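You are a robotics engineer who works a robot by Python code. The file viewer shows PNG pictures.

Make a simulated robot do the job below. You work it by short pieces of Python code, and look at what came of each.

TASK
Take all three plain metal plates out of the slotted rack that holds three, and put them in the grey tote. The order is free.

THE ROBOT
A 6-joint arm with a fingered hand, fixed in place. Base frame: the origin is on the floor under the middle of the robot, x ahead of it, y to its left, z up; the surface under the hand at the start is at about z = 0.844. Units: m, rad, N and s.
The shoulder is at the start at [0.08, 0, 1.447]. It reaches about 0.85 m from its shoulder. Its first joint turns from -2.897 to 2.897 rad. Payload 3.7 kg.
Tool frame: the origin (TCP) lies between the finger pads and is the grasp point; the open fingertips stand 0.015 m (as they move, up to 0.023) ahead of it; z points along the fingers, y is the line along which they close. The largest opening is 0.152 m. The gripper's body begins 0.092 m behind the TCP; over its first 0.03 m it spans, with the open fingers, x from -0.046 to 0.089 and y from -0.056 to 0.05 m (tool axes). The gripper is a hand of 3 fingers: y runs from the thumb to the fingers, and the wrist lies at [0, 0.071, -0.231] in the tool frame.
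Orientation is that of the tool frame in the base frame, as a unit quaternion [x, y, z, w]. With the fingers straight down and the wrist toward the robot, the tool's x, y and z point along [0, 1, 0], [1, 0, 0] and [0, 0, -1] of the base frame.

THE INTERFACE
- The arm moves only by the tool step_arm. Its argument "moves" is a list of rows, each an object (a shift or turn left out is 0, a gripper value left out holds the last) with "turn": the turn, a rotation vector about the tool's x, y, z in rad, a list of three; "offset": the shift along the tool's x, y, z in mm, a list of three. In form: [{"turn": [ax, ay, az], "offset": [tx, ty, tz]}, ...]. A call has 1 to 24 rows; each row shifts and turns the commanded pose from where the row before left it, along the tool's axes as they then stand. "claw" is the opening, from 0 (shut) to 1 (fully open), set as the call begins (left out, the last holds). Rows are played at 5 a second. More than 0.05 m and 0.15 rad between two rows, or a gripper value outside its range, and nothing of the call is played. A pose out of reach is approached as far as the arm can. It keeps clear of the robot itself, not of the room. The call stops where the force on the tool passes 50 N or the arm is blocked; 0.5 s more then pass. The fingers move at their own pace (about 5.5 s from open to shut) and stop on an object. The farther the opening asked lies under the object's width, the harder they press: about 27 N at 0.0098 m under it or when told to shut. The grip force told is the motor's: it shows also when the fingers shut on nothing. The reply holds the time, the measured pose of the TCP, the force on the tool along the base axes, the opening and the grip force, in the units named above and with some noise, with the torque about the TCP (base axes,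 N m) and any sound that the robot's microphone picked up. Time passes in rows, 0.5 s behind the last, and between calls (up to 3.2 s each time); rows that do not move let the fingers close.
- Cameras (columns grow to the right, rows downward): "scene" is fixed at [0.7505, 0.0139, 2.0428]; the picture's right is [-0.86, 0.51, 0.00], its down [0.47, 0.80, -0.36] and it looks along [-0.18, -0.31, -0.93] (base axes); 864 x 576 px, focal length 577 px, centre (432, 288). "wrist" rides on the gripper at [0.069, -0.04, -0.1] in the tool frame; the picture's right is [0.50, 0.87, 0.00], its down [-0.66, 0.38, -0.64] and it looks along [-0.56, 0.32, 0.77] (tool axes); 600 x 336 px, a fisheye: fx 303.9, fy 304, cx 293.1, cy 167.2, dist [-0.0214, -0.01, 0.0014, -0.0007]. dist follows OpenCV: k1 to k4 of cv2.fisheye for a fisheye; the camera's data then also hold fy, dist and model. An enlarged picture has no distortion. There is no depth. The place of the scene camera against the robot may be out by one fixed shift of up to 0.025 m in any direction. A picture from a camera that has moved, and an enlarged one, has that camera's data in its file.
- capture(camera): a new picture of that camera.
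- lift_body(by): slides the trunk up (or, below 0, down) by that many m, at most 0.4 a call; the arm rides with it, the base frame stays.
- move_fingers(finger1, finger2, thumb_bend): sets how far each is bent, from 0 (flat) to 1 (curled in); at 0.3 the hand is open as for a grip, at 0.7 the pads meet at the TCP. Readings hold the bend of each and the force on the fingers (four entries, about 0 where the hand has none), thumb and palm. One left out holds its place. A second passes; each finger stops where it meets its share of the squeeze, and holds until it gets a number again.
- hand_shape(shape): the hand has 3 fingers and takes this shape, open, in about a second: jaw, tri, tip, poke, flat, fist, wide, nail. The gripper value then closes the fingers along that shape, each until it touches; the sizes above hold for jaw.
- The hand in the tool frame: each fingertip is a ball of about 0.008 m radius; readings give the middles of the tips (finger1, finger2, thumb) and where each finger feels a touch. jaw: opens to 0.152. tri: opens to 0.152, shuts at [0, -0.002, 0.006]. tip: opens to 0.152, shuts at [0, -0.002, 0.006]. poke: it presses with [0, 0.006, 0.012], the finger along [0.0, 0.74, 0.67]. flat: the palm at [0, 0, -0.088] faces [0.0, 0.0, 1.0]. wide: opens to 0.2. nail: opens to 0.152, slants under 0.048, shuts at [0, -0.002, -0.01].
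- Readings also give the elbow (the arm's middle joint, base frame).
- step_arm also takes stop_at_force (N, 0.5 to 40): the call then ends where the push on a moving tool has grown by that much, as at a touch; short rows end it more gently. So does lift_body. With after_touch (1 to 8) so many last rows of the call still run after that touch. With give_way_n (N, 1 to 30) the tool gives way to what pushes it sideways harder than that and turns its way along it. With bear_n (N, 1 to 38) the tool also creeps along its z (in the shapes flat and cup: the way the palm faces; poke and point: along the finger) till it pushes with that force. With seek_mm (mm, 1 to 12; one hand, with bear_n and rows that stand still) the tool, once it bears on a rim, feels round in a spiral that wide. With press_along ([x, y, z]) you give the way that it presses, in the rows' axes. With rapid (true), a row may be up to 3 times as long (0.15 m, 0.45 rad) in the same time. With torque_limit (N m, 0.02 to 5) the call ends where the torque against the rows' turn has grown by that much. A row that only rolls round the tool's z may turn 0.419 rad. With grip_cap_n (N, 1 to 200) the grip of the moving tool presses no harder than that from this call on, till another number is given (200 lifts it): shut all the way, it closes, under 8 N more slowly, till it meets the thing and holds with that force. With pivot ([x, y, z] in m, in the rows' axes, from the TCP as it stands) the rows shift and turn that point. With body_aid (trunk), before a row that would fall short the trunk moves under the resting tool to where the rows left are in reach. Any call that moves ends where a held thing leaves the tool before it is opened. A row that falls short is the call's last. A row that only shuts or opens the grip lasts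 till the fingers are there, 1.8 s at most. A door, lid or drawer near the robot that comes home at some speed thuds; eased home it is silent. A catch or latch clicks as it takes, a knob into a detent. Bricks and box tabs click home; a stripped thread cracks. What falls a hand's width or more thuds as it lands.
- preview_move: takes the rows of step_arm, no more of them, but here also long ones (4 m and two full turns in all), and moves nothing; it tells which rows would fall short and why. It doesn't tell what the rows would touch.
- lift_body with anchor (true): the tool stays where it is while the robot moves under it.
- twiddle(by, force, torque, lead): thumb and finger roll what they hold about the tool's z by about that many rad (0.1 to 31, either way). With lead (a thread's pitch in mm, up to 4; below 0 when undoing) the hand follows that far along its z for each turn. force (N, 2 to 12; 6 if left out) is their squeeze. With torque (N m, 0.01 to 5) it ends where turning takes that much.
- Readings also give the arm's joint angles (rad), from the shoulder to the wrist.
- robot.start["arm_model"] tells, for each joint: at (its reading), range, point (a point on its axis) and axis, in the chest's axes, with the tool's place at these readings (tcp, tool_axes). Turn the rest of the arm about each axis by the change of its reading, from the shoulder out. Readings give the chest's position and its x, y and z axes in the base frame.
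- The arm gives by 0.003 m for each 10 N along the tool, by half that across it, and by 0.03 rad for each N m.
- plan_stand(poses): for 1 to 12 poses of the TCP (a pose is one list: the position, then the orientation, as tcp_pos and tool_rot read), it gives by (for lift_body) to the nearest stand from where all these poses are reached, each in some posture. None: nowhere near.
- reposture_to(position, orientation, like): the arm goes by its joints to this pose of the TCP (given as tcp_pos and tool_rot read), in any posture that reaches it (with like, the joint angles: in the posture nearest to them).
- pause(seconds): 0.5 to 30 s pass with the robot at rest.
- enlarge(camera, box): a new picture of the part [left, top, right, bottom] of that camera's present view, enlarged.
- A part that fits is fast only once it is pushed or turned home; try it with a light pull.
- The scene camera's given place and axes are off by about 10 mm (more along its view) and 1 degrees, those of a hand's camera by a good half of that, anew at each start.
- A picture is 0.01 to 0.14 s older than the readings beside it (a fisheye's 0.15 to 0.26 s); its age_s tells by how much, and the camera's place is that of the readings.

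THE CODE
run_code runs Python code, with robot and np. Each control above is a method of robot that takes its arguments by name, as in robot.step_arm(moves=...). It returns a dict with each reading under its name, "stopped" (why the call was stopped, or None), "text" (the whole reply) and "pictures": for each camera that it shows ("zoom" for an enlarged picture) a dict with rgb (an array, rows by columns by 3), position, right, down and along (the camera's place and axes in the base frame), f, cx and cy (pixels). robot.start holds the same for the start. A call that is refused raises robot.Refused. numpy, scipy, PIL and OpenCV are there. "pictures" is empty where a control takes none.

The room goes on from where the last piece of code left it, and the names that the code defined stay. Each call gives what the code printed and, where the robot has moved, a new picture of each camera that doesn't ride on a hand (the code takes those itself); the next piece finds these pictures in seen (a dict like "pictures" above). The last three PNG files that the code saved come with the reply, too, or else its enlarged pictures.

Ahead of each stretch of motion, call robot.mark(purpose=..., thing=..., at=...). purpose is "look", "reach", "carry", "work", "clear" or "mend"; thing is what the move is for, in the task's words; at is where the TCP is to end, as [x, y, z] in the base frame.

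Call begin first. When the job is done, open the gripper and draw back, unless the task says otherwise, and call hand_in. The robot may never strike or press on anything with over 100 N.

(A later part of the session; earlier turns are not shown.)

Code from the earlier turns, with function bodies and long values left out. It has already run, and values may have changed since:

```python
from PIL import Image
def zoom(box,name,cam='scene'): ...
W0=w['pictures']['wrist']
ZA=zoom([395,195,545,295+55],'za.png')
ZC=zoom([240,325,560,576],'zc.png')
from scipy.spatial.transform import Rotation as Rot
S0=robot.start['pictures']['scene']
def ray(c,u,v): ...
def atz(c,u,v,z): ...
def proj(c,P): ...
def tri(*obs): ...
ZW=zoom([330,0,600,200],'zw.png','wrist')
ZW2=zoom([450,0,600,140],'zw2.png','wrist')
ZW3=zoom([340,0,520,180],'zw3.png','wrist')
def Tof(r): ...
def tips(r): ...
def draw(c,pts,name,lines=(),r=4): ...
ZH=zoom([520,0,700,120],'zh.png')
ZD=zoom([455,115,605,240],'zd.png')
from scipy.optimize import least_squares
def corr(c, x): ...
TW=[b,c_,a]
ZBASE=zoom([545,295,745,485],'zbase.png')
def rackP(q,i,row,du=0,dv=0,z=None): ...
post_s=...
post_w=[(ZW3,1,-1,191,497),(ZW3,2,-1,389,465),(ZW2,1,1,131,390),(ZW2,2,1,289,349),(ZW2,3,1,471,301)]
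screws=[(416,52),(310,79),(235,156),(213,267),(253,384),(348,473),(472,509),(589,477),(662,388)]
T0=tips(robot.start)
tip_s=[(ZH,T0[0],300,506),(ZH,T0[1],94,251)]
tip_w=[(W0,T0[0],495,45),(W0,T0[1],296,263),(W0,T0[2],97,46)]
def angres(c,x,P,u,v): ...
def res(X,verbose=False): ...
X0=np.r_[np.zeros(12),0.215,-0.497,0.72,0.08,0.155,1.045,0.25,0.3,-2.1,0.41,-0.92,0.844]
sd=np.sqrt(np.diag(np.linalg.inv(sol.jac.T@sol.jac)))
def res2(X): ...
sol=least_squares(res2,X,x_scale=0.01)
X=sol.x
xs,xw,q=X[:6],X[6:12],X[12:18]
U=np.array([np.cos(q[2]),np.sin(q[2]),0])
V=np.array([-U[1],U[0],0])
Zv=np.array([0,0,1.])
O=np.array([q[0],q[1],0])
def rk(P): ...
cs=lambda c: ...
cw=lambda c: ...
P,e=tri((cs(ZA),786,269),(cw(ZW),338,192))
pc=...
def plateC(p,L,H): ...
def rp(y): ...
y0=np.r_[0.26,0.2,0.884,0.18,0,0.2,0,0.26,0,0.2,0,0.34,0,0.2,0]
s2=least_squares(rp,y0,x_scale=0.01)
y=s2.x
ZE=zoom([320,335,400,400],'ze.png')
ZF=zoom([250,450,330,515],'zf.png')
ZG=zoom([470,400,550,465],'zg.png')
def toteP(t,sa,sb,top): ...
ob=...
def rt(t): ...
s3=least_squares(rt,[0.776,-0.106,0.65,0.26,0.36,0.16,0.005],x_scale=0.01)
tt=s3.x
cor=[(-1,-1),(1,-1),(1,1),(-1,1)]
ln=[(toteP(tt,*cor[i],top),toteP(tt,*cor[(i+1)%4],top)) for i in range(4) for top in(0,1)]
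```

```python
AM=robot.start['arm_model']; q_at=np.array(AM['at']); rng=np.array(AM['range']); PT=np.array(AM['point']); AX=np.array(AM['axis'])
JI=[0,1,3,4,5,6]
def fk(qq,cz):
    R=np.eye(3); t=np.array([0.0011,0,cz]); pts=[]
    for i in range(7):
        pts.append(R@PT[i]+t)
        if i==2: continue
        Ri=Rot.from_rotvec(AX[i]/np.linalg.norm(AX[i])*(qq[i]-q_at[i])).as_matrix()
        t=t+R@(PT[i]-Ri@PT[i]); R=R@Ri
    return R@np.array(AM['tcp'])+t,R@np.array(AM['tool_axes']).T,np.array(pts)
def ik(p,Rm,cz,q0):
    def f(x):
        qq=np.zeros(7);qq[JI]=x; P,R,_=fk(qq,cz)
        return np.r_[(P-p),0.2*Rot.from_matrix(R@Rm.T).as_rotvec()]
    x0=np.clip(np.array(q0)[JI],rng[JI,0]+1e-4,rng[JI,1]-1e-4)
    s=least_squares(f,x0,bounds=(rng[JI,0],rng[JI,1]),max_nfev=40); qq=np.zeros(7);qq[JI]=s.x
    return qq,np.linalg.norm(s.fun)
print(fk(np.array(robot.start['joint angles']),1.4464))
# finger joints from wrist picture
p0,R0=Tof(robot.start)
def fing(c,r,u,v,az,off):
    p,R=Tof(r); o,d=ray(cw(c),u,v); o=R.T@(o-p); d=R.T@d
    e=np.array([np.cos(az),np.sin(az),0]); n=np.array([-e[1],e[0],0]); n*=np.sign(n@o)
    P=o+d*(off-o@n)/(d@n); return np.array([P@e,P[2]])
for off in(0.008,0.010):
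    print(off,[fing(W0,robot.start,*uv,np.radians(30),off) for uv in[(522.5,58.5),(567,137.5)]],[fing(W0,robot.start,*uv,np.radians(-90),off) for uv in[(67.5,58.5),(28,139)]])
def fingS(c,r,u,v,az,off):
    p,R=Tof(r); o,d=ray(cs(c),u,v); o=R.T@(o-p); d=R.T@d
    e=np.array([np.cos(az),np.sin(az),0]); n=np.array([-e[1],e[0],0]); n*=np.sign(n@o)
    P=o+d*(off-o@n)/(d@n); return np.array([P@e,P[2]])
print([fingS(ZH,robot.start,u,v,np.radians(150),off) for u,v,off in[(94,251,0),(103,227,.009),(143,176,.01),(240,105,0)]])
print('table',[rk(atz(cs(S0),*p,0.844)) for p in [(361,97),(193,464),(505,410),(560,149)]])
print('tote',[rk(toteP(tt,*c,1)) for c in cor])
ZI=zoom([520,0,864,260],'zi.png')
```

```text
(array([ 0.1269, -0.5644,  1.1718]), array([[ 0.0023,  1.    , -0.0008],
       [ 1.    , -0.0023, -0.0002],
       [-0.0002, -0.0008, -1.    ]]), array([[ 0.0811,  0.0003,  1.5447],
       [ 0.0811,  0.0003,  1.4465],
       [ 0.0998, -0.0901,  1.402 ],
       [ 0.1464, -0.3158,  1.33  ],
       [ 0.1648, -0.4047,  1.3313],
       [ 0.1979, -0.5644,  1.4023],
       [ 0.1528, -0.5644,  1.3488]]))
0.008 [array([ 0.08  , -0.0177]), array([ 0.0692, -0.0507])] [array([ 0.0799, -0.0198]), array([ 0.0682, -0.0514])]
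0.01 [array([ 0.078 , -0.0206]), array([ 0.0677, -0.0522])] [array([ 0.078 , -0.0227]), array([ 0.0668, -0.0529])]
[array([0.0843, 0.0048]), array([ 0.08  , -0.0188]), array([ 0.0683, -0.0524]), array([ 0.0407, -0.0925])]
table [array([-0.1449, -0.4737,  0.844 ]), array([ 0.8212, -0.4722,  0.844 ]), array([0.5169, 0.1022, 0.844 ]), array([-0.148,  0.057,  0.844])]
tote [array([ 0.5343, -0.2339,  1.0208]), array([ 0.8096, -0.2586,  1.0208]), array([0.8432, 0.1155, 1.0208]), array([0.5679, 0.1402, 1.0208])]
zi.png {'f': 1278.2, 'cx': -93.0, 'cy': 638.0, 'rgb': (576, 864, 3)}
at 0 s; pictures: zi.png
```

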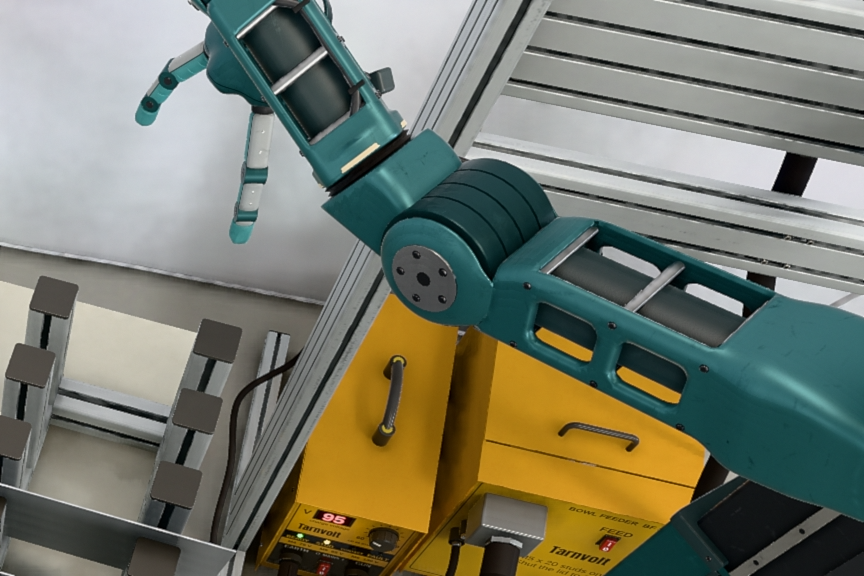

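```python
PL={k:y[3+4*j:7+4*j].copy() for j,k in enumerate((3,4,5))}; Lp,Hp,zb=0.29,0.2005,0.883
A=np.array([np.cos(tt[2]),np.sin(tt[2]),0]);B=np.array([-A[1],A[0],0]);C=np.array([tt[0],tt[1],0]); ZF_=0.848; ZR=1.025
def tk(P): return np.array([(P-C)@A,(P-C)@B,P[2]])
PIN=np.array([0,-0.003,0.006]); D=0.020
def handR(e1,tilt,gam):
    # tilt>0: the hand leans toward -n (toward the rack's far end / robot side)
    n0=np.cross(e1,Zv); e2=Zv*np.cos(tilt)-n0*np.sin(tilt); n=np.cross(e1,e2)
    z=-(e2*np.cos(gam)+e1*np.sin(gam)); yv=-n
    return np.array([np.cross(yv,z),yv,z]).T
def pose(pin,Rm): return pin-Rm@PIN,Rm
def grasp(k,gam,up=0):
    ub,vc,lean,yw=PL[k]; e2=Zv*np.cos(lean)+U*np.sin(lean)
    return pose(O+U*(ub+0.0005)+V*vc+Zv*zb+e2*(Hp-D+up),handR(V,-lean,gam))
def lifted(k,gam,tilt=0,zbot=1.062):
    ub,vc,lean,yw=PL[k]
    return pose(O+U*(ub+0.02)+V*vc+Zv*(zbot+Hp-D),handR(V,tilt,gam))
def lay(th,tilt,gam,ab=0.128,b=0.02,zbot=ZF_,r=Hp-D):
    return pose(C+A*(ab-r*np.sin(th))+B*b+Zv*(zbot+r*np.cos(th)),handR(B,tilt,gam))
def obst(plates=(3,4,5)):
    P=[rackP(q,i,row,du,dv) for i in range(1,7) for row in(-1,1) for du in(-.02,.02) for dv in(-.02,.02)]
    for k in plates:
        c=plateC((PL[k][0],PL[k][1],zb,PL[k][2],0),Lp,Hp); P+=list(np.linspace(c[0],c[1],15))
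    for i in range(4): P+=list(np.linspace(toteP(tt,*cor[i],1),toteP(tt,*cor[(i+1)%4],1),25))
    return np.array(P)
def armclear(qq,cz,OB):
    _,_,pts=fk(qq,cz); S=np.vstack([np.linspace(pts[a],pts[b],10) for a,b in[(1,3),(3,4),(4,5),(5,6)]])
    return np.min(np.linalg.norm(S[:,None]-OB[None],axis=2))-0.055
rad=np.radians; OB=obst((3,4))
qs=np.array([0.4,1.1,0,0.9,0,-1.1,0])
for cz in(1.28,1.32,1.36,1.40):
  for g in(0,15,25):
    gm=rad(g); print('cz',cz,'gam',g)
    for n,(p,Rm) in dict(g5=grasp(5,gm),g3=grasp(3,gm),l3=lifted(3,gm),over=lay(rad(10),rad(15),gm,0.06,zbot=1.04),td=lay(rad(25),rad(30),gm),mid=lay(rad(55),rad(22),gm*.8),fin=lay(rad(86),rad(3),gm*.6,r=0.19)).items():
        qq,e=ik(p,Rm,cz,qs); print('   ',n,qq.round(2),'err %.3f clear %.3f'%(e,armclear(qq,cz,OB)))
```

```text
cz 1.28 gam 0
    g5 [ 0.59  1.14  0.    1.04  0.53 -2.01  2.17] err 0.051 clear 0.042
    g3 [ 0.91  1.49  0.    0.26  0.5  -2.01  1.7 ] err 0.073 clear 0.105
    l3 [ 1.21  1.27  0.    1.4   1.41 -2.01  2.46] err 0.099 clear 0.119
    over [ 0.25  1.7   0.    0.23  0.73 -1.22  2.25] err 0.020 clear 0.248
    td [ 0.28  1.3   0.    0.23  1.17 -0.95  1.77] err 0.004 clear 0.096
    mid [ 0.35  1.06  0.    0.65  0.95 -1.15  1.99] err 0.000 clear 0.030
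    fin [ 0.3   1.16  0.    0.23  0.72 -0.99  1.91] err 0.011 clear -0.017
cz 1.28 gam 15
    g5 [ 0.57  0.81  0.    1.75  0.48 -2.01  2.09] err 0.046 clear -0.009
    g3 [ 0.96  0.69  0.    1.89  0.7  -2.01  1.9 ] err 0.075 clear -0.013
    l3 [ 1.24  1.17  0.    1.68  1.41 -2.01  2.37] err 0.078 clear 0.103
    over [ 0.18  1.51  0.    0.68  0.5  -1.32  2.35] err 0.000 clear 0.213
    td [ 0.21  0.97  0.    0.95  0.8  -0.93  2.11] err 0.000 clear 0.057
    mid [ 0.3   0.86  0.    1.06  0.76 -1.1   2.1 ] err 0.000 clear 0.016
    fin [ 0.27  0.98  0.    0.62  0.57 -1.06  2.02] err 0.000 clear -0.013
cz 1.28 gam 25
    g5 [ 0.54  0.71  0.    1.95  0.41 -2.01  1.98] err 0.032 clear -0.002
    g3 [ 0.97  0.61  0.    2.06  0.69 -2.01  1.78] err 0.055 clear 0.001
    l3 [ 1.25  1.11  0.    1.84  1.39 -2.01  2.3 ] err 0.062 clear 0.094
    over [ 0.13  1.37  0.    0.99  0.35 -1.36  2.37] err 0.000 clear 0.190
    td [ 0.16  0.87  0.    1.13  0.61 -0.84  2.17] err 0.000 clear 0.053
    mid [ 0.25  0.77  0.    1.21  0.65 -1.03  2.12] err 0.000 clear 0.024
    fin [ 0.24  0.86  0.    0.84  0.48 -1.07  2.07] err 0.000 clear -0.016
cz 1.32 gam 0
    g5 [ 0.59  0.97  0.    1.27  0.53 -2.01  2.16] err 0.037 clear 0.035
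    g3 [ 0.9   1.29  0.    0.53  0.51 -2.01  1.76] err 0.071 clear 0.097
    l3 [ 1.2   1.17  0.    1.45  1.36 -2.01  2.4 ] err 0.098 clear 0.123
    over [ 0.25  1.63  0.    0.23  0.75 -1.19  2.22] err 0.015 clear 0.268
    td [ 0.28  1.23  0.    0.23  1.22 -0.9   1.69] err 0.010 clear 0.095
    mid [ 0.35  1.1   0.    0.4   1.04 -1.04  1.8 ] err 0.000 clear 0.038
    fin [ 0.3   1.09  0.    0.23  0.75 -0.91  1.84] err 0.021 clear -0.019
cz 1.32 gam 15
    g5 [ 0.56  0.74  0.    1.74  0.45 -2.01  2.05] err 0.028 clear 0.011
    g3 [ 0.94  0.64  0.    1.86  0.62 -2.01  1.83] err 0.057 clear -0.000
    l3 [ 1.23  1.06  0.    1.74  1.36 -2.01  2.31] err 0.076 clear 0.104
    over [ 0.18  1.4   0.    0.79  0.5  -1.32  2.35] err 0.000 clear 0.217
    td [ 0.21  0.94  0.    0.85  0.87 -0.85  1.99] err 0.000 clear 0.072
    mid [ 0.3   0.83  0.    0.96  0.82 -1.01  2.  ] err 0.000 clear 0.030
    fin [ 0.27  1.08  0.    0.23  0.69 -0.82  1.82] err 0.002 clear -0.014
cz 1.32 gam 25
    g5 [ 0.54  0.66  0.    1.92  0.4  -2.01  1.95] err 0.013 clear 0.015
    g3 [ 0.95  0.56  0.    2.02  0.63 -2.01  1.72] err 0.038 clear 0.014
    l3 [ 1.23  1.    0.    1.89  1.33 -2.01  2.23] err 0.060 clear 0.095
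    over [ 0.13  1.27  0.    1.06  0.35 -1.33  2.36] err 0.000 clear 0.194
    td [ 0.16  0.83  0.    1.04  0.68 -0.74  2.07] err 0.000 clear 0.064
    mid [ 0.25  0.73  0.    1.12  0.7  -0.94  2.03] err 0.000 clear 0.029
    fin [ 0.24  0.88  0.    0.65  0.54 -0.92  1.96] err 0.000 clear -0.016
cz 1.36 gam 0
    g5 [ 0.59  0.87  0.    1.34  0.51 -2.01  2.11] err 0.018 clear 0.050
    g3 [ 0.91  0.85  0.    1.3   0.55 -2.01  1.89] err 0.057 clear 0.041
    l3 [ 1.18  1.08  0.    1.47  1.29 -2.01  2.33] err 0.094 clear 0.130
    over [ 0.25  1.57  0.    0.23  0.76 -1.16  2.17] err 0.012 clear 0.288
    td [ 0.27  1.17  0.    0.23  1.27 -0.85  1.6 ] err 0.018 clear 0.096
    mid [ 0.34  1.11  0.    0.23  1.14 -0.93  1.62] err 0.008 clear 0.038
    fin [ 0.3   1.02  0.    0.23  0.8  -0.82  1.76] err 0.033 clear -0.020
cz 1.36 gam 15
    g5 [ 0.56  0.69  0.    1.72  0.43 -2.01  2.  ] err 0.007 clear 0.034
    g3 [ 0.92  0.6   0.    1.82  0.58 -2.01  1.76] err 0.039 clear 0.020
    l3 [ 1.21  0.96  0.    1.78  1.29 -2.01  2.23] err 0.073 clear 0.109
    over [ 0.18  1.3   0.    0.85  0.51 -1.29  2.33] err 0.000 clear 0.223
    td [ 0.21  0.94  0.    0.71  0.99 -0.76  1.83] err 0.000 clear 0.090
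    mid [ 0.3   0.83  0.    0.81  0.89 -0.91  1.86] err 0.000 clear 0.034
    fin [ 0.27  1.01  0.    0.23  0.75 -0.74  1.73] err 0.015 clear -0.019
cz 1.36 gam 25
    g5 [ 0.54  0.6   0.    1.89  0.39 -1.97  1.9 ] err 0.000 clear 0.034
    g3 [ 0.94  0.52  0.    1.97  0.59 -2.01  1.67] err 0.020 clear 0.032
    l3 [ 1.22  0.9   0.    1.93  1.26 -2.01  2.15] err 0.055 clear 0.100
    over [ 0.13  1.18  0.    1.1   0.35 -1.29  2.34] err 0.000 clear 0.201
    td [ 0.16  0.81  0.    0.93  0.79 -0.64  1.93] err 0.000 clear 0.076
    mid [ 0.25  0.72  0.    0.99  0.78 -0.83  1.91] err 0.000 clear 0.029
    fin [ 0.24  1.    0.    0.23  0.71 -0.66  1.72] err 0.003 clear -0.018
cz 1.4 gam 0
    g5 [ 0.59  0.8   0.    1.37  0.49 -2.    2.06] err 0.000 clear 0.071
    g3 [ 0.9   0.77  0.    1.35  0.53 -2.01  1.83] err 0.036 clear 0.059
    l3 [ 1.16  1.01  0.    1.47  1.2  -2.01  2.24] err 0.089 clear 0.141
    over [ 0.25  1.51  0.    0.23  0.78 -1.12  2.13] err 0.010 clear 0.304
    td [ 0.27  1.1   0.    0.23  1.33 -0.8   1.5 ] err 0.028 clear 0.097
    mid [ 0.34  1.04  0.    0.23  1.19 -0.87  1.52] err 0.019 clear 0.041
    fin [ 0.29  0.96  0.    0.23  0.86 -0.74  1.68] err 0.047 clear -0.018
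cz 1.4 gam 15
    g5 [ 0.56  0.63  0.    1.69  0.42 -1.94  1.95] err 0.000 clear 0.054
    g3 [ 0.92  0.56  0.    1.76  0.55 -2.01  1.7 ] err 0.019 clear 0.044
    l3 [ 1.19  0.87  0.    1.8   1.2  -2.01  2.14] err 0.067 clear 0.118
    over [ 0.18  1.22  0.    0.88  0.51 -1.25  2.31] err 0.000 clear 0.233
    td [ 0.21  1.    0.    0.44  1.22 -0.66  1.53] err 0.000 clear 0.092
    mid [ 0.3   0.88  0.    0.56  1.04 -0.8   1.64] err 0.000 clear 0.034
    fin [ 0.26  0.94  0.    0.23  0.83 -0.65  1.63] err 0.030 clear -0.022
cz 1.4 gam 25
    g5 [ 0.54  0.52  0.    1.85  0.37 -1.86  1.86] err 0.000 clear 0.054
    g3 [ 0.94  0.49  0.    1.91  0.57 -2.01  1.61] err 0.000 clear 0.052
    l3 [ 1.19  0.8   0.    1.95  1.17 -2.01  2.06] err 0.049 clear 0.110
    over [ 0.13  1.1   0.    1.11  0.36 -1.23  2.32] err 0.000 clear 0.211
    td [ 0.16  0.82  0.    0.76  0.98 -0.54  1.71] err 0.000 clear 0.084
    mid [ 0.25  0.74  0.    0.81  0.9  -0.72  1.74] err 0.000 clear 0.029
    fin [ 0.24  0.93  0.    0.23  0.81 -0.58  1.6 ] err 0.019 clear -0.022
at 0 s; pictures: none, as the robot has not moved
```

```python
from scipy.spatial.transform import Slerp
from scipy.interpolate import PchipInterpolator, CubicSpline
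for cz in(1.446,1.475):
  for g in(20,25,30,35):
    gm=rad(g); print('cz',cz,'gam',g)
    for n,(p,Rm) in dict(g3=grasp(3,gm,0.05),l3=lifted(3,gm),l4=lifted(4,gm),l5=lifted(5,gm),over=lay(rad(10),rad(10),gm,0.06,zbot=1.04)).items():
        qq,e=ik(p,Rm,cz,qs); print('   ',n,qq.round(2),'err %.3f clear %.3f'%(e,armclear(qq,cz,OB)))
def rows_from(poses,start):
    p,Rm=start; out=[]
    for p2,R2 in poses:
        out.append({'offset':[float(v) for v in Rm.T@(p2-p)*1000],'turn':[float(v) for v in Rot.from_matrix(Rm.T@R2).as_rotvec()]}); p,Rm=p2,R2
    return out
def ease(n,a=0.2,b=0.25):
    t=(np.arange(n)+0.5)/n; v=np.minimum(1,np.minimum(t/a if a else 1,(1-t)/b if b else 1)); v=0.1+0.9*v
    return np.cumsum(v)/v.sum()
def spline(keys,n,a=0.2,b=0.25):
    P=np.array([k[0] for k in keys]); Rs=[Rot.from_matrix(k[1]) for k in keys]
    d=[max(np.linalg.norm(P[i+1]-P[i]),(Rs[i].inv()*Rs[i+1]).magnitude()*0.3) for i in range(len(P)-1)]
    s=np.r_[0,np.cumsum(d)]; s/=s[-1]; Rr=Rs[len(Rs)//2]
    f=PchipInterpolator(s,np.c_[P@np.array([U,V,Zv]).T,[(Rr.inv()*r).as_rotvec() for r in Rs]])
    return [(v[:3]@np.array([U,V,Zv]),(Rr*Rot.from_rotvec(v[3:])).as_matrix()) for v in f(np.clip(ease(n,a,b),0,1))]
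def check(poses,r,OB,start=None,every=1,cz=None):
    qq=np.array(r['joint angles']); cz=cz or r['chest position'][2]; rows=rows_from(poses,start or Tof(r))
    for i,((p,Rm),ro) in enumerate(zip(poses,rows)):
        qq,e=ik(p,Rm,cz,qq)
        if i%every==0 or i==len(poses)-1 or e>1e-3: print(i,p.round(3),qq[JI].round(2),'err %.3f clr %.3f step %.0f %.3f'%(e,armclear(qq,cz,OB),np.linalg.norm(ro['offset']),np.linalg.norm(ro['turn'])))
    return rows
GM=rad(27)
pg,Rg=grasp(5,GM,0.06)
sl=Slerp([0,1],Rot.from_matrix([R0,Rg]))
keys=[(p0,R0),((p0*0.5+pg*0.5)*[1,1,0]+[0.01,-0.02,1.178],sl(0.5).as_matrix()),((p0*0.15+pg*0.85)*[1,1,0]+[0.004,-0.005,1.16],sl(0.85).as_matrix()),(pg,Rg)]
path=spline(keys,24,0.15,0.2); rows=check(path,robot.start,obst())
print(robot.preview_move(moves=rows)['text'])
```

```text
cz 1.446 gam 20
    g3 [ 0.9   0.53  0.    1.85  0.55 -2.01  1.68] err 0.009 clear 0.087
    l3 [ 1.16  0.74  0.    1.89  1.09 -2.01  1.99] err 0.049 clear 0.132
    l4 [ 0.97  0.73  0.    1.95  0.99 -2.01  2.11] err 0.039 clear 0.113
    l5 [ 0.76  0.77  0.    1.92  0.83 -2.01  2.18] err 0.025 clear 0.119
    over [ 0.13  1.15  0.    0.89  0.39 -1.18  2.28] err 0.000 clear 0.258
cz 1.446 gam 25
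    g3 [ 0.91  0.49  0.    1.92  0.56 -2.01  1.63] err 0.000 clear 0.088
    l3 [ 1.17  0.7   0.    1.96  1.08 -2.01  1.95] err 0.039 clear 0.129
    l4 [ 0.97  0.69  0.    2.03  0.96 -2.01  2.06] err 0.031 clear 0.111
    l5 [ 0.74  0.73  0.    2.01  0.79 -2.01  2.13] err 0.018 clear 0.114
    over [ 0.11  1.08  0.    1.    0.31 -1.17  2.28] err 0.000 clear 0.246
cz 1.446 gam 30
    g3 [ 0.92  0.43  0.    1.98  0.57 -1.95  1.57] err 0.000 clear 0.090
    l3 [ 1.17  0.67  0.    2.02  1.06 -2.01  1.9 ] err 0.028 clear 0.128
    l4 [ 0.96  0.66  0.    2.1   0.93 -2.01  2.01] err 0.021 clear 0.110
    l5 [ 0.73  0.7   0.    2.08  0.75 -2.01  2.08] err 0.010 clear 0.112
    over [ 0.08  1.03  0.    1.09  0.24 -1.15  2.28] err 0.000 clear 0.237
cz 1.446 gam 35
    g3 [ 0.93  0.37  0.    2.04  0.57 -1.88  1.51] err 0.000 clear 0.095
    l3 [ 1.17  0.65  0.    2.08  1.05 -2.01  1.85] err 0.018 clear 0.128
    l4 [ 0.95  0.63  0.    2.16  0.9  -2.01  1.97] err 0.011 clear 0.110
    l5 [ 0.72  0.67  0.    2.14  0.71 -2.01  2.04] err 0.001 clear 0.111
    over [ 0.05  0.98  0.    1.16  0.16 -1.11  2.27] err 0.000 clear 0.230
cz 1.475 gam 20
    g3 [ 0.9   0.5   0.    1.8   0.54 -1.98  1.64] err 0.000 clear 0.104
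    l3 [ 1.15  0.69  0.    1.88  1.03 -2.01  1.92] err 0.041 clear 0.147
    l4 [ 0.95  0.68  0.    1.94  0.93 -2.01  2.04] err 0.030 clear 0.133
    l5 [ 0.74  0.72  0.    1.92  0.78 -2.01  2.12] err 0.015 clear 0.138
    over [ 0.13  1.11  0.    0.87  0.4  -1.13  2.25] err 0.000 clear 0.271
cz 1.475 gam 25
    g3 [ 0.91  0.44  0.    1.87  0.54 -1.93  1.58] err 0.000 clear 0.104
    l3 [ 1.15  0.65  0.    1.95  1.02 -2.01  1.88] err 0.031 clear 0.146
    l4 [ 0.95  0.64  0.    2.02  0.91 -2.01  2.  ] err 0.021 clear 0.131
    l5 [ 0.73  0.68  0.    1.99  0.75 -2.01  2.08] err 0.007 clear 0.134
    over [ 0.11  1.04  0.    0.98  0.32 -1.11  2.26] err 0.000 clear 0.258
cz 1.475 gam 30
    g3 [ 0.92  0.38  0.    1.94  0.55 -1.87  1.52] err 0.000 clear 0.107
    l3 [ 1.16  0.62  0.    2.01  1.01 -2.01  1.83] err 0.020 clear 0.145
    l4 [ 0.95  0.61  0.    2.08  0.89 -2.01  1.95] err 0.011 clear 0.131
    l5 [ 0.72  0.65  0.    2.06  0.72 -2.    2.04] err 0.000 clear 0.132
    over [ 0.08  0.99  0.    1.07  0.24 -1.09  2.26] err 0.000 clear 0.249
cz 1.475 gam 35
    g3 [ 0.93  0.32  0.    1.99  0.56 -1.8   1.45] err 0.000 clear 0.112
    l3 [ 1.16  0.59  0.    2.06  1.01 -2.01  1.79] err 0.009 clear 0.145
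    l4 [ 0.94  0.58  0.    2.14  0.86 -2.01  1.91] err 0.001 clear 0.131
    l5 [ 0.72  0.59  0.    2.13  0.68 -1.95  1.98] err 0.000 clear 0.132
    over [ 0.05  0.93  0.    1.14  0.17 -1.05  2.26] err 0.000 clear 0.242
0 [ 0.132 -0.562  1.172] [ 1.36  1.15  0.8  -0.76 -2.01 -1.66] err 0.004 clr 0.242 step 5 0.026
1 [ 0.142 -0.557  1.173] [ 1.35  1.21  0.67 -0.72 -2.01 -1.56] err 0.011 clr 0.253 step 11 0.056
2 [ 0.158 -0.549  1.174] [ 1.33  1.3   0.46 -0.66 -2.01 -1.4 ] err 0.018 clr 0.262 step 18 0.085
3 [ 0.179 -0.538  1.175] [ 1.31  1.4   0.24 -0.58 -2.01 -1.2 ] err 0.021 clr 0.261 step 24 0.114
4 [ 0.2   -0.526  1.176] [ 1.29  1.49  0.03 -0.48 -1.97 -1.  ] err 0.022 clr 0.260 step 24 0.117
5 [ 0.221 -0.514  1.177] [ 1.27  1.49  0.03 -0.4  -2.01 -0.88] err 0.026 clr 0.257 step 24 0.117
6 [ 0.242 -0.501  1.177] [ 1.25  1.48  0.03 -0.31 -2.01 -0.76] err 0.036 clr 0.250 step 24 0.117
7 [ 0.262 -0.488  1.178] [ 1.23  1.47  0.03 -0.22 -2.01 -0.63] err 0.048 clr 0.242 step 24 0.117
8 [ 0.282 -0.474  1.178] [ 1.2   1.47  0.03 -0.12 -2.01 -0.47] err 0.059 clr 0.236 step 24 0.117
9 [ 0.302 -0.459  1.178] [ 1.17  1.46  0.03 -0.02 -2.01 -0.3 ] err 0.069 clr 0.231 step 24 0.117
10 [ 0.321 -0.444  1.178] [ 1.13  1.45  0.03  0.08 -2.01 -0.12] err 0.077 clr 0.228 step 25 0.117
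11 [ 0.339 -0.427  1.178] [ 1.09  1.45  0.03  0.18 -2.01  0.07] err 0.083 clr 0.218 step 25 0.117
12 [ 0.358 -0.41   1.177] [ 1.05  1.45  0.03  0.27 -2.01  0.26] err 0.089 clr 0.209 step 25 0.117
13 [ 0.376 -0.393  1.176] [ 1.    1.46  0.03  0.35 -2.01  0.44] err 0.093 clr 0.205 step 25 0.117
14 [ 0.395 -0.376  1.174] [ 0.96  1.46  0.03  0.41 -2.01  0.6 ] err 0.097 clr 0.205 step 26 0.117
15 [ 0.414 -0.358  1.171] [ 0.92  1.47  0.03  0.47 -2.01  0.74] err 0.104 clr 0.208 step 26 0.117
16 [ 0.432 -0.341  1.168] [ 0.87  1.47  0.03  0.51 -1.95  0.89] err 0.111 clr 0.208 step 26 0.117
17 [ 0.451 -0.324  1.164] [ 0.8   1.46  0.03  0.52 -1.86  1.06] err 0.118 clr 0.203 step 26 0.117
18 [ 0.469 -0.307  1.159] [ 0.73  1.46  0.03  0.51 -1.76  1.23] err 0.123 clr 0.199 step 26 0.117
19 [ 0.487 -0.291  1.15 ] [ 0.66  1.45  0.03  0.47 -1.65  1.39] err 0.126 clr 0.187 step 25 0.111
20 [ 0.5   -0.278  1.14 ] [ 0.6   1.43  0.03  0.42 -1.55  1.53] err 0.127 clr 0.175 step 21 0.089
21 [ 0.511 -0.269  1.131] [ 0.55  1.41  0.03  0.38 -1.46  1.63] err 0.127 clr 0.169 step 16 0.067
22 [ 0.517 -0.262  1.126] [ 0.51  1.4   0.03  0.34 -1.41  1.71] err 0.126 clr 0.166 step 11 0.045
23 [ 0.521 -0.259  1.123] [ 0.5   1.4   0.03  0.32 -1.38  1.75] err 0.125 clr 0.165 step 6 0.023
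would fall short: row 1, 2, 3, 4, 5, 6, 7, 8, 9, 10, 11, 12, 13, 14, 15, 16, 17, 18, 19, 20, 21, 23 (row 1: joint 5 at its end (1 is at the shoulder); short by 0.005 m and 0.017 rad; another posture of the arm reaches the last pose; with body_aid the robot looks for a place from which the rows are in reach)
fingertips at the last pose, as now bent (base frame): [[0.54, -0.332, 1.16], [0.441, -0.246, 1.096], [0.581, -0.207, 1.099]]
at 0 s; pictures: scene
```

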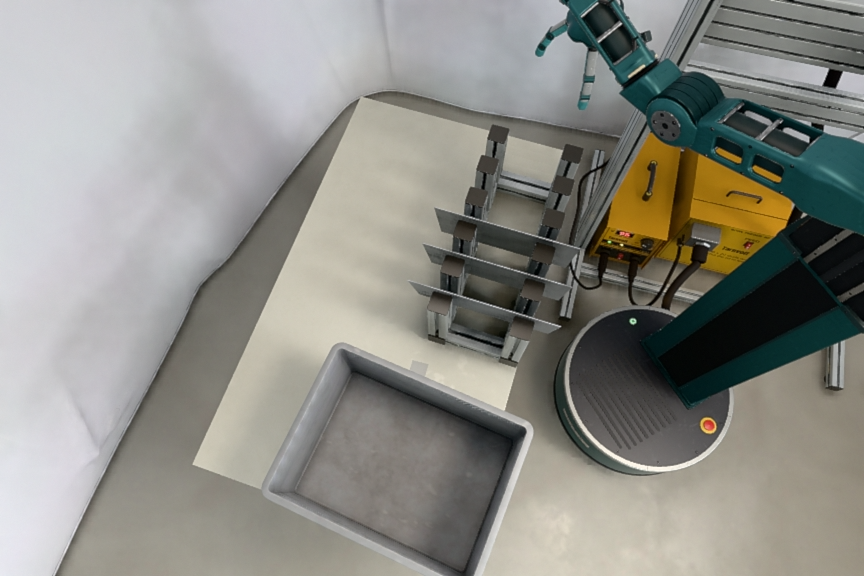

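```python
for cz in(1.446,1.475):
  for g,tl in((27,10),(30,10),(30,15),(33,10)):
    gm=rad(g); print('cz',cz,'gam',g,'tilt',tl)
    for k in(3,4,5):
        qq,e=ik(*pose(O+U*(PL[k][0]+0.025-0.18*np.sin(rad(tl)))+V*PL[k][1]+Zv*(1.06+0.18*np.cos(rad(tl))),handR(V,rad(tl),gm)),cz,qs); print('   ',k,qq.round(2),'err %.3f'%e)
def jpath(qa,qb,cz,n,a=0.15,b=0.2,ends=None):
    s=ease(n,a,b); return [fk(qa+(qb-qa)*t,cz)[:2] for t in s]
GM=rad(30)
pg,Rg=grasp(5,GM,0.06); qa=np.array(robot.start['joint angles']); qb,e=ik(pg,Rg,1.4464,qs); print(qb,e)
path=jpath(qa,qb,1.4464,24); rows=check(path,robot.start,obst())
```

```text
cz 1.446 gam 27 tilt 10
    3 [ 1.28  0.73  0.    1.86  1.25 -2.01  1.94] err 0.016
    4 [ 1.1   0.7   0.    1.99  1.15 -2.01  2.07] err 0.005
    5 [ 0.89  0.7   0.    2.03  0.99 -1.97  2.15] err 0.000
cz 1.446 gam 30 tilt 10
    3 [ 1.29  0.71  0.    1.9   1.25 -2.01  1.91] err 0.009
    4 [ 1.1   0.68  0.    2.03  1.13 -2.    2.05] err 0.000
    5 [ 0.88  0.66  0.    2.07  0.97 -1.94  2.12] err 0.000
cz 1.446 gam 30 tilt 15
    3 [ 1.35  0.73  0.    1.82  1.33 -2.01  1.9 ] err 0.001
    4 [ 1.17  0.66  0.    1.98  1.23 -1.95  2.03] err 0.000
    5 [ 0.97  0.63  0.    2.06  1.08 -1.89  2.11] err 0.000
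cz 1.446 gam 33 tilt 10
    3 [ 1.29  0.7   0.    1.93  1.24 -2.01  1.89] err 0.003
    4 [ 1.1   0.65  0.    2.07  1.12 -1.97  2.02] err 0.000
    5 [ 0.88  0.63  0.    2.12  0.95 -1.91  2.09] err 0.000
cz 1.475 gam 27 tilt 10
    3 [ 1.28  0.68  0.    1.85  1.21 -2.01  1.86] err 0.010
    4 [ 1.09  0.64  0.    1.97  1.11 -2.    2.  ] err 0.000
    5 [ 0.89  0.62  0.    2.02  0.96 -1.92  2.08] err 0.000
cz 1.475 gam 30 tilt 10
    3 [ 1.28  0.66  0.    1.88  1.21 -2.01  1.84] err 0.004
    4 [ 1.09  0.61  0.    2.02  1.1  -1.97  1.97] err 0.000
    5 [ 0.88  0.59  0.    2.06  0.94 -1.89  2.05] err 0.000
cz 1.475 gam 30 tilt 15
    3 [ 1.35  0.67  0.    1.8   1.29 -1.99  1.81] err 0.000
    4 [ 1.17  0.6   0.    1.97  1.2  -1.92  1.95] err 0.000
    5 [ 0.97  0.56  0.    2.04  1.05 -1.84  2.03] err 0.000
cz 1.475 gam 33 tilt 10
    3 [ 1.29  0.64  0.    1.92  1.21 -1.99  1.81] err 0.000
    4 [ 1.1   0.58  0.    2.06  1.09 -1.93  1.93] err 0.000
    5 [ 0.88  0.56  0.    2.1   0.92 -1.86  2.02] err 0.000
[ 0.4986  0.4935  0.      1.9132  0.3333 -1.8191  1.8381] 8.096791526015285e-08
0 [ 0.135 -0.568  1.17 ] [ 1.36  1.12  0.87 -0.76 -2.01 -1.66] err 0.000 clr 0.235 step 9 0.035
1 [ 0.152 -0.575  1.167] [ 1.34  1.1   0.9  -0.73 -2.   -1.57] err 0.000 clr 0.231 step 18 0.073
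2 [ 0.177 -0.584  1.163] [ 1.31  1.08  0.93 -0.69 -2.   -1.45] err 0.000 clr 0.222 step 27 0.110
3 [ 0.211 -0.593  1.16 ] [ 1.26  1.05  0.98 -0.64 -1.99 -1.28] err 0.000 clr 0.208 step 35 0.147
4 [ 0.245 -0.6    1.16 ] [ 1.22  1.02  1.04 -0.58 -1.98 -1.1 ] err 0.000 clr 0.193 step 35 0.149
5 [ 0.277 -0.603  1.161] [ 1.18  0.99  1.09 -0.53 -1.97 -0.93] err 0.000 clr 0.179 step 33 0.148
6 [ 0.308 -0.603  1.164] [ 1.14  0.95  1.14 -0.48 -1.96 -0.75] err 0.000 clr 0.166 step 31 0.146
7 [ 0.336 -0.599  1.168] [ 1.09  0.92  1.19 -0.42 -1.95 -0.58] err 0.000 clr 0.154 step 29 0.145
8 [ 0.363 -0.592  1.172] [ 1.05  0.89  1.24 -0.37 -1.94 -0.4 ] err 0.000 clr 0.142 step 27 0.144
9 [ 0.386 -0.582  1.175] [ 1.01  0.86  1.3  -0.31 -1.93 -0.23] err 0.000 clr 0.132 step 26 0.143
10 [ 0.408 -0.569  1.177] [ 0.96  0.83  1.35 -0.26 -1.92 -0.05] err 0.000 clr 0.123 step 25 0.142
11 [ 0.427 -0.553  1.179] [ 0.92  0.8   1.4  -0.2  -1.91  0.12] err 0.000 clr 0.115 step 25 0.142
12 [ 0.444 -0.534  1.178] [ 0.88  0.77  1.45 -0.15 -1.9   0.29] err 0.000 clr 0.109 step 25 0.141
13 [ 0.458 -0.513  1.177] [ 0.84  0.74  1.5  -0.09 -1.89  0.47] err 0.000 clr 0.105 step 26 0.141
14 [ 0.472 -0.489  1.173] [ 0.79  0.71  1.56 -0.04 -1.88  0.64] err 0.000 clr 0.103 step 27 0.140
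15 [ 0.483 -0.463  1.168] [ 0.75  0.67  1.61  0.01 -1.87  0.82] err 0.000 clr 0.100 step 29 0.140
16 [ 0.493 -0.434  1.161] [ 0.71  0.64  1.66  0.07 -1.86  0.99] err 0.000 clr 0.095 step 31 0.140
17 [ 0.502 -0.402  1.154] [ 0.66  0.61  1.71  0.12 -1.86  1.17] err 0.000 clr 0.091 step 33 0.141
18 [ 0.509 -0.368  1.145] [ 0.62  0.58  1.77  0.18 -1.85  1.34] err 0.000 clr 0.090 step 36 0.141
19 [ 0.514 -0.334  1.137] [ 0.58  0.55  1.81  0.23 -1.84  1.51] err 0.000 clr 0.090 step 36 0.134
20 [ 0.518 -0.305  1.131] [ 0.55  0.53  1.85  0.27 -1.83  1.64] err 0.000 clr 0.092 step 30 0.107
21 [ 0.52  -0.282  1.127] [ 0.52  0.51  1.88  0.3  -1.82  1.74] err 0.000 clr 0.094 step 23 0.081
22 [ 0.52  -0.267  1.124] [ 0.51  0.5   1.9   0.32 -1.82  1.8 ] err 0.000 clr 0.096 step 16 0.055
23 [ 0.521 -0.259  1.122] [ 0.5   0.49  1.91  0.33 -1.82  1.84] err 0.000 clr 0.097 step 8 0.028
at 0 s; pictures: none, as the robot has not moved
```

```python
sv=ease(24,0.15,0.2); jp=jpath(qa,qb,1.4464,24)
for lam in(1.0,0.7):
    path=[((1-lam)*p+lam*(p0+(pg-p0)*t+Zv*0.025*np.sin(np.pi*t**1.6)),Rm) for (p,Rm),t in zip(jp,sv)]
    rows=check(path,robot.start,obst(),every=4); print(robot.preview_move(moves=rows)['text'])
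```

```text
0 [ 0.131 -0.561  1.172] [ 1.36  1.11  0.88 -0.76 -2.01 -1.68] err 0.006 clr 0.234 step 6 0.035
1 [ 0.141 -0.554  1.171] [ 1.35  1.06  0.96 -0.76 -2.01 -1.65] err 0.018 clr 0.223 step 12 0.073
2 [ 0.155 -0.543  1.17 ] [ 1.33  0.94  1.2  -0.75 -2.01 -1.61] err 0.032 clr 0.193 step 18 0.110
3 [ 0.174 -0.529  1.169] [ 1.29  0.77  1.51 -0.73 -2.01 -1.52] err 0.045 clr 0.156 step 24 0.147
4 [ 0.193 -0.513  1.168] [ 1.26  0.64  1.73 -0.68 -2.01 -1.36] err 0.052 clr 0.136 step 25 0.149
5 [ 0.213 -0.498  1.168] [ 1.23  0.53  1.89 -0.62 -2.01 -1.18] err 0.055 clr 0.125 step 25 0.148
6 [ 0.232 -0.483  1.168] [ 1.19  0.44  2.   -0.54 -2.01 -0.98] err 0.055 clr 0.117 step 25 0.146
7 [ 0.251 -0.468  1.168] [ 1.14  0.37  2.08 -0.48 -2.01 -0.77] err 0.053 clr 0.115 step 25 0.145
8 [ 0.271 -0.453  1.169] [ 1.08  0.31  2.14 -0.42 -2.01 -0.56] err 0.050 clr 0.116 step 25 0.144
9 [ 0.29  -0.438  1.169] [ 1.02  0.27  2.18 -0.36 -2.01 -0.34] err 0.046 clr 0.118 step 25 0.143
10 [ 0.31  -0.423  1.169] [ 0.95  0.25  2.21 -0.31 -2.01 -0.13] err 0.042 clr 0.117 step 25 0.142
11 [ 0.329 -0.408  1.169] [ 0.88  0.23  2.23 -0.26 -2.01  0.08] err 0.038 clr 0.111 step 25 0.142
12 [ 0.349 -0.392  1.168] [ 0.81  0.23  2.23 -0.21 -2.01  0.29] err 0.033 clr 0.111 step 25 0.141
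13 [ 0.368 -0.377  1.166] [ 0.75  0.25  2.23 -0.16 -2.01  0.49] err 0.029 clr 0.117 step 25 0.141
14 [ 0.388 -0.362  1.164] [ 0.69  0.27  2.22 -0.11 -2.01  0.69] err 0.024 clr 0.118 step 25 0.140
15 [ 0.407 -0.347  1.161] [ 0.64  0.3   2.2  -0.06 -2.01  0.89] err 0.019 clr 0.114 step 25 0.140
16 [ 0.427 -0.332  1.157] [ 0.6   0.34  2.17  0.01 -2.01  1.08] err 0.013 clr 0.109 step 25 0.140
17 [ 0.446 -0.317  1.151] [ 0.56  0.38  2.13  0.07 -2.01  1.25] err 0.006 clr 0.105 step 25 0.141
20 [ 0.499 -0.276  1.132] [ 0.51  0.46  1.99  0.25 -1.89  1.68] err 0.000 clr 0.100 step 20 0.107
23 [ 0.521 -0.259  1.122] [ 0.5   0.49  1.91  0.33 -1.82  1.84] err 0.000 clr 0.097 step 5 0.028
would fall short: row 1, 2, 3, 4, 5, 6, 7, 8, 9, 10, 11, 12, 13, 14, 15, 16, 17, 18, 19, 20, 21, 22, 23 (row 1: joint 5 at its end (1 is at the shoulder); short by 0.005 m and 0.035 rad; another posture of the arm reaches the last pose; with body_aid the robot looks for a place from which the rows are in reach)
fingertips at the last pose, as now bent (base frame): [[0.54, -0.33, 1.164], [0.442, -0.248, 1.093], [0.582, -0.207, 1.099]]
0 [ 0.132 -0.563  1.171] [ 1.36  1.11  0.87 -0.76 -2.01 -1.67] err 0.004 clr 0.234 step 6 0.035
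1 [ 0.144 -0.56   1.169] [ 1.35  1.08  0.94 -0.75 -2.01 -1.62] err 0.012 clr 0.226 step 12 0.073
2 [ 0.161 -0.555  1.168] [ 1.32  1.    1.08 -0.73 -2.01 -1.56] err 0.023 clr 0.205 step 18 0.110
3 [ 0.185 -0.548  1.166] [ 1.29  0.87  1.32 -0.7  -2.01 -1.45] err 0.033 clr 0.170 step 25 0.147
4 [ 0.209 -0.539  1.166] [ 1.25  0.75  1.52 -0.66 -2.01 -1.3 ] err 0.039 clr 0.145 step 25 0.149
5 [ 0.232 -0.53   1.166] [ 1.21  0.66  1.67 -0.6  -2.01 -1.12] err 0.042 clr 0.128 step 25 0.148
6 [ 0.255 -0.519  1.167] [ 1.17  0.58  1.78 -0.53 -2.01 -0.93] err 0.043 clr 0.116 step 25 0.146
7 [ 0.277 -0.507  1.168] [ 1.12  0.52  1.86 -0.47 -2.01 -0.73] err 0.041 clr 0.106 step 25 0.145
8 [ 0.298 -0.495  1.169] [ 1.07  0.48  1.92 -0.41 -2.01 -0.53] err 0.039 clr 0.098 step 25 0.144
9 [ 0.319 -0.481  1.171] [ 1.01  0.44  1.96 -0.36 -2.01 -0.32] err 0.036 clr 0.094 step 25 0.143
10 [ 0.339 -0.467  1.171] [ 0.96  0.42  1.99 -0.3  -2.01 -0.12] err 0.032 clr 0.092 step 25 0.142
11 [ 0.359 -0.451  1.172] [ 0.9   0.4   2.02 -0.25 -2.01  0.08] err 0.029 clr 0.092 step 25 0.142
12 [ 0.377 -0.435  1.171] [ 0.84  0.4   2.03 -0.2  -2.01  0.28] err 0.024 clr 0.094 step 25 0.141
13 [ 0.395 -0.418  1.169] [ 0.78  0.4   2.04 -0.14 -2.01  0.48] err 0.020 clr 0.097 step 25 0.141
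14 [ 0.413 -0.4    1.167] [ 0.73  0.41  2.04 -0.09 -2.01  0.68] err 0.015 clr 0.097 step 25 0.140
15 [ 0.43  -0.382  1.163] [ 0.68  0.42  2.04 -0.03 -2.01  0.87] err 0.010 clr 0.096 step 25 0.140
16 [ 0.446 -0.363  1.158] [ 0.64  0.44  2.03  0.04 -2.01  1.05] err 0.005 clr 0.095 step 26 0.140
20 [ 0.504 -0.285  1.132] [ 0.52  0.48  1.95  0.26 -1.87  1.67] err 0.000 clr 0.097 step 21 0.107
23 [ 0.521 -0.259  1.122] [ 0.5   0.49  1.91  0.33 -1.82  1.84] err 0.000 clr 0.097 step 5 0.028
would fall short: row 1, 2, 3, 4, 5, 6, 7, 8, 9, 10, 11, 12, 13, 14, 15, 16, 17, 18, 19, 20, 21, 22 (row 1: joint 5 at its end (1 is at the shoulder); short by 0.005 m and 0.035 rad; another posture of the arm reaches the last pose; with body_aid the robot looks for a place from which the rows are in reach)
fingertips at the last pose, as now bent (base frame): [[0.54, -0.33, 1.164], [0.442, -0.248, 1.093], [0.582, -0.207, 1.098]]
at 0 s; pictures: scene
```

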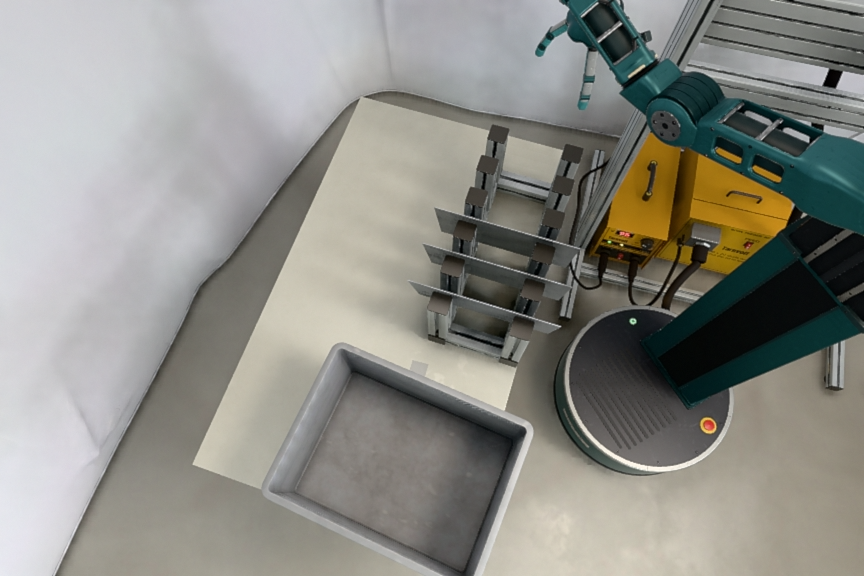

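```python
def jp2(qa,qb,cz,n):
    out=[]
    for t in ease(n,0.15,0.2):
        qq=qa+(qb-qa)*t; qq[5]=qa[5]+(qb[5]-qa[5])*(1-(1-t)**2.5); out.append(fk(qq,cz)[:2])
    return out
path=jp2(qa,qb,1.4464,24); rows=rows_from(path,(p0,R0))
mx=max(np.linalg.norm(r_['turn']) for r_ in rows); print(mx,min(p[2] for p,_ in path))
if mx>0.1495:
    path=jpath(qa,qb,1.4464,24); rows=rows_from(path,(p0,R0))
pv=robot.preview_move(moves=rows)['text']; print(pv)
def show(r):
    print({k:r[k] for k in('time','stopped','tcp_pos','tool_rot','contact_force','wrist_torque','width','grasp_force','bend','finger forces','fingertips','joint angles','chest position') if k in r})
def err(r,ps):
    p,Rm=Tof(r); print('pose err mm',(p-ps[0])*1000,'rot',Rot.from_matrix(ps[1].T@Rm).as_rotvec())
if 'fall short' not in pv:
    robot.mark(purpose='reach',thing='first metal plate',at=[float(v) for v in grasp(5,GM)[0]])
    r=robot.step_arm(moves=rows,claw=0.3); cmd=path[-1]; print(r['text']); err(r,cmd)
    r1=r; W1=robot.capture(camera='wrist')['pictures']['wrist']
    def plines(ks):
        ln=[]
        for k in ks:
            c=plateC((PL[k][0],PL[k][1],zb,PL[k][2],0),Lp,Hp); ln+=[(c[i],c[(i+1)%4]) for i in range(4)]
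        return ln
    posts=[rackP(q,i,row) for i in range(1,7) for row in(-1,1)]
    draw(cw(W1),tips(r)+posts,'w1.png',plines((3,4,5)),r=2); Image.open('w1.png').resize((1500,840),Image.LANCZOS).save('w1.png')
```

```text
code15:4: RuntimeWarning: invalid value encountered in scalar power
  qq=qa+(qb-qa)*t; qq[5]=qa[5]+(qb[5]-qa[5])*(1-(1-t)**2.5); out.append(fk(qq,cz)[:2])
numpy/linalg/_linalg.py:2431: RuntimeWarning: invalid value encountered in det
  r = _umath_linalg.det(a, signature=signature)
Traceback (most recent call last):
  File "code15", line 6, in <module>
    path=jp2(qa,qb,1.4464,24); rows=rows_from(path,(p0,R0))
                                    ~~~~~~~~~^^^^^^^^^^^^^^
  File "code12", line 11, in rows_from
    out.append({'offset':[float(v) for v in Rm.T@(p2-p)*1000],'turn':[float(v) for v in Rot.from_matrix(Rm.T@R2).as_rotvec()]}); p,Rm=p2,R2
                                                                                        ~~~~~~~~~~~~~~~^^^^^^^^^
numpy.linalg.LinAlgError: SVD did not converge
at 0 s; pictures: none, as the robot has not moved
```

```python
def jp2(qa,qb,cz,n):
    out=[]
    for t in np.clip(ease(n,0.15,0.2),0,1):
        qq=qa+(qb-qa)*t; qq[5]=qa[5]+(qb[5]-qa[5])*(1-(1-t)**2.5); out.append(fk(qq,cz)[:2])
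    return out
path=jp2(qa,qb,1.4464,24); rows=rows_from(path,(p0,R0))
mx=max(np.linalg.norm(r_['turn']) for r_ in rows); print(mx,np.array([p[2] for p,_ in path]))
if mx>0.1495:
    path=jpath(qa,qb,1.4464,24); rows=rows_from(path,(p0,R0))
pv=robot.preview_move(moves=rows)['text']; print(pv)
def show(r):
    print({k:r[k] for k in('time','stopped','tcp_pos','tool_rot','contact_force','wrist_torque','width','grasp_force','bend','finger forces','fingertips','joint angles','chest position') if k in r})
def err(r,ps):
    p,Rm=Tof(r); print('pose err mm',(p-ps[0])*1000,'rot',Rot.from_matrix(ps[1].T@Rm).as_rotvec())
def plines(ks):
    ln=[]
    for k in ks:
        c=plateC((PL[k][0],PL[k][1],zb,PL[k][2],0),Lp,Hp); ln+=[(c[i],c[(i+1)%4]) for i in range(4)]
    return ln
posts=[rackP(q,i,row) for i in range(1,7) for row in(-1,1)]
if 'would fall short' not in pv:
    robot.mark(purpose='reach',thing='first metal plate',at=[float(v) for v in grasp(5,GM)[0]])
    r=robot.step_arm(moves=rows,claw=0.3); cmd=path[-1]; print(r['text']); err(r,cmd)
    r1=r; W1=robot.capture(camera='wrist')['pictures']['wrist']
    draw(cw(W1),tips(r)+posts,'w1.png',plines((3,4,5)),r=2); Image.open('w1.png').resize((1500,840),Image.LANCZOS).save('w1.png')
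```

```text
0.15452312593735534 [1.17   1.1669 1.1636 1.1619 1.1627 1.1655 1.1698 1.1747 1.1796 1.1838 1.1869 1.1884 1.1879 1.1855 1.1811 1.1749 1.1671 1.1582 1.1486 1.1394 1.1323
 1.1272 1.124  1.1225]
every row is in reach
fingertips at the last pose, as now bent (base frame): [[0.54, -0.33, 1.163], [0.442, -0.248, 1.093], [0.582, -0.207, 1.098]]
time: 5.2
tcp_pos: [0.521, -0.2585, 1.1246]
tool_rot: [0.889, -0.361, 0.189, 0.208]
contact_force: [0.6, 1.0, -0.1]
wrist_torque: [0.0, -0.02, 0.02]
width: 0.0458
grasp_force: 0.0
shape: jaw
bend: [0.59, 0.59, 0.58]
finger forces: [0.1, 0.1, 0.0, 0.1, 0.1, 0.1]
fingertips: [[0.0259, 0.0152, 0.0057], [-0.0257, 0.0155, 0.0064], [0.0001, -0.0307, 0.005]]
joint angles: [0.497, 0.496, 0.0, 1.913, 0.332, -1.817, 1.841]
elbow: [0.249, -0.0923, 1.164]
joints allow a turn about the tool's z of: [1.222, -0.175]
trunk travel left (down, up): [-0.808, 0.032]
chest position: [0.0011, 0.0003, 1.4464]
chest axes: [[1.0, 0.0, 0.0], [0.0, 1.0, 0.0], [0.0, 0.0, 1.0]]
pose err mm [0.2476 0.2952 2.1345] rot [ 0.0009 -0.0004  0.0037]
at 5 s; pictures: scene, w1.png
```

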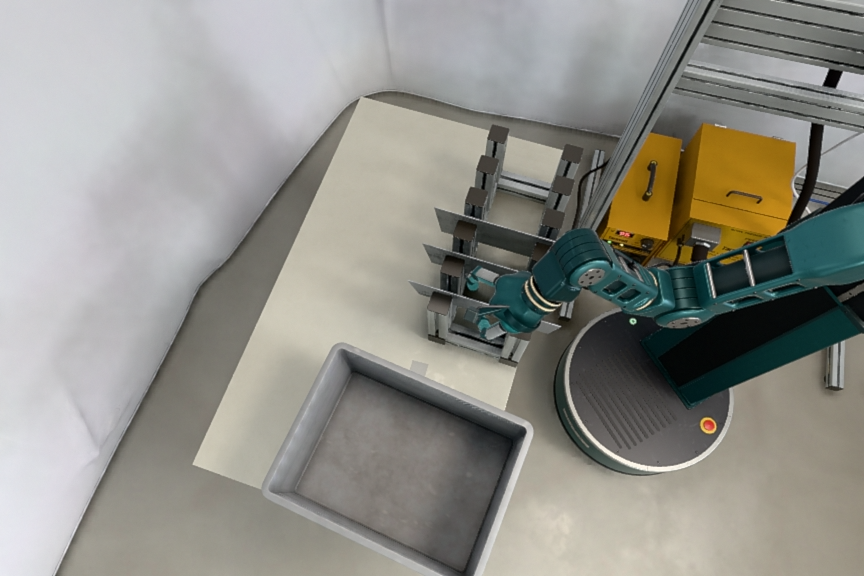

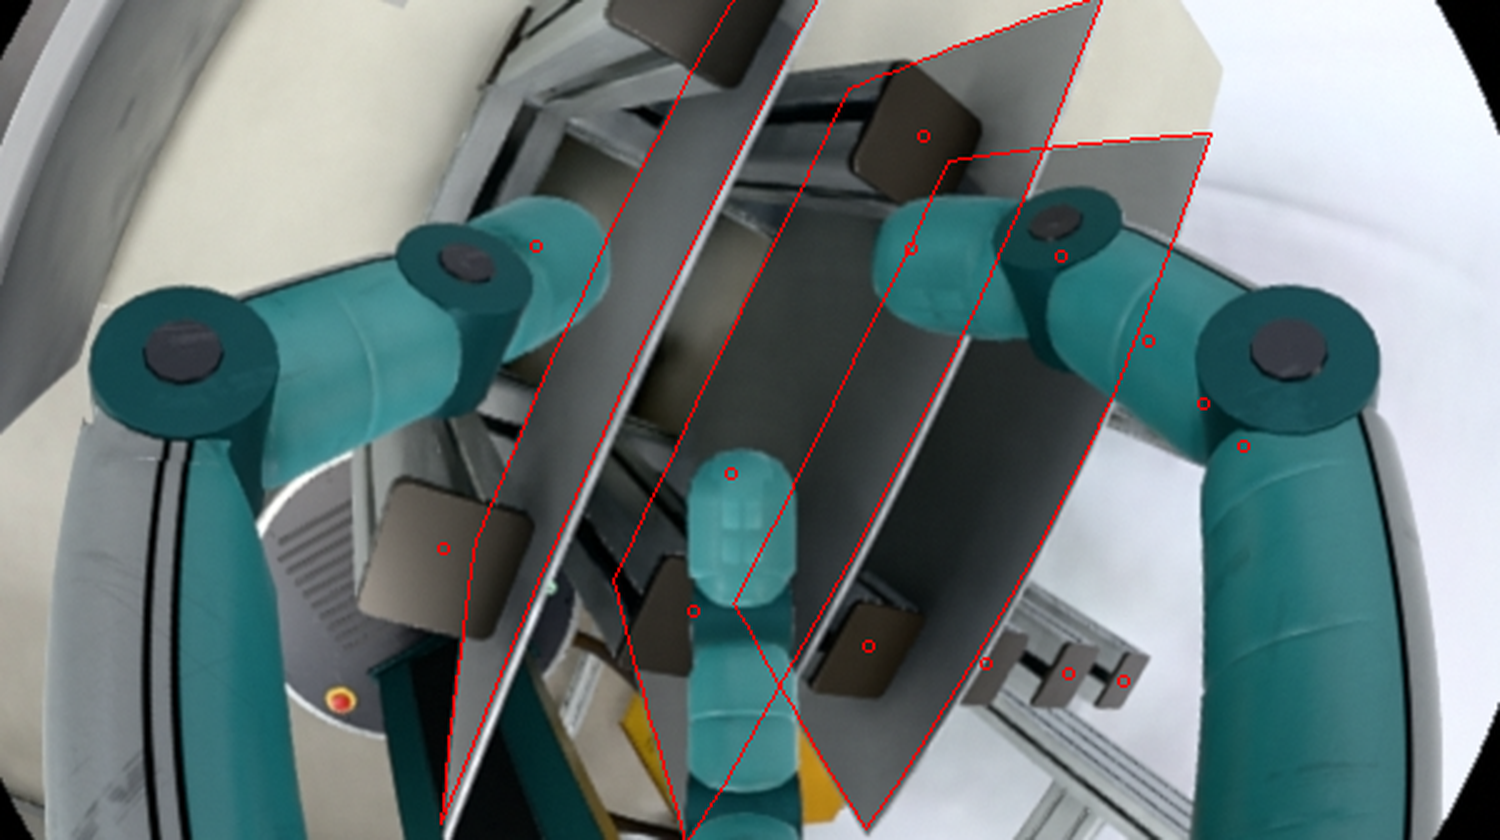

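```python
for off in(0.009,):
    print([fing(W1,r1,u/2.5,v/2.5,rad(30),off) for u,v in[(1056,222),(1289,350)]],[fing(W1,r1,u/2.5,v/2.5,rad(-90),off) for u,v in[(466,263),(183,351)]])
print(fing(W1,r1,925/2.5,265/2.5,rad(30),0),fing(W1,r1,555/2.5,260/2.5,rad(-90),0))
ZJ=zoom([450,215,650,350],'zj.png')
_,_,pts=fk(np.array(r1['joint angles']),1.4464); p1,R1=Tof(r1)
draw(cs(ZJ),list(pts[3:])+tips(r1)+[p1+R1@[0,0,-0.141],p1+R1@[0.069,-0.04,-0.1]],'zj.png')
ZK=zoom([0,0,160,200],'zk.png','wrist')
ln=[(toteP(tt,*cor[i],top),toteP(tt,*cor[(i+1)%4],top)) for i in (3,) for top in(0,1)]
draw(cw(ZK),[],'zk.png',ln)
```

```text
[array([ 0.0466, -0.0179]), array([ 0.0573, -0.0486])] [array([ 0.0371, -0.0195]), array([ 0.0555, -0.0477])]
[ 0.0309 -0.0004] [0.0276 0.0038]
zj.png {'f': 2461.7, 'cx': -71.5, 'cy': 311.5, 'rgb': (576, 864, 3)}
zk.png {'f': 258.8, 'cx': 554.8, 'cy': 554.8, 'rgb': (600, 600, 3)}
at 5 s; pictures: zj.png, zk.png
```

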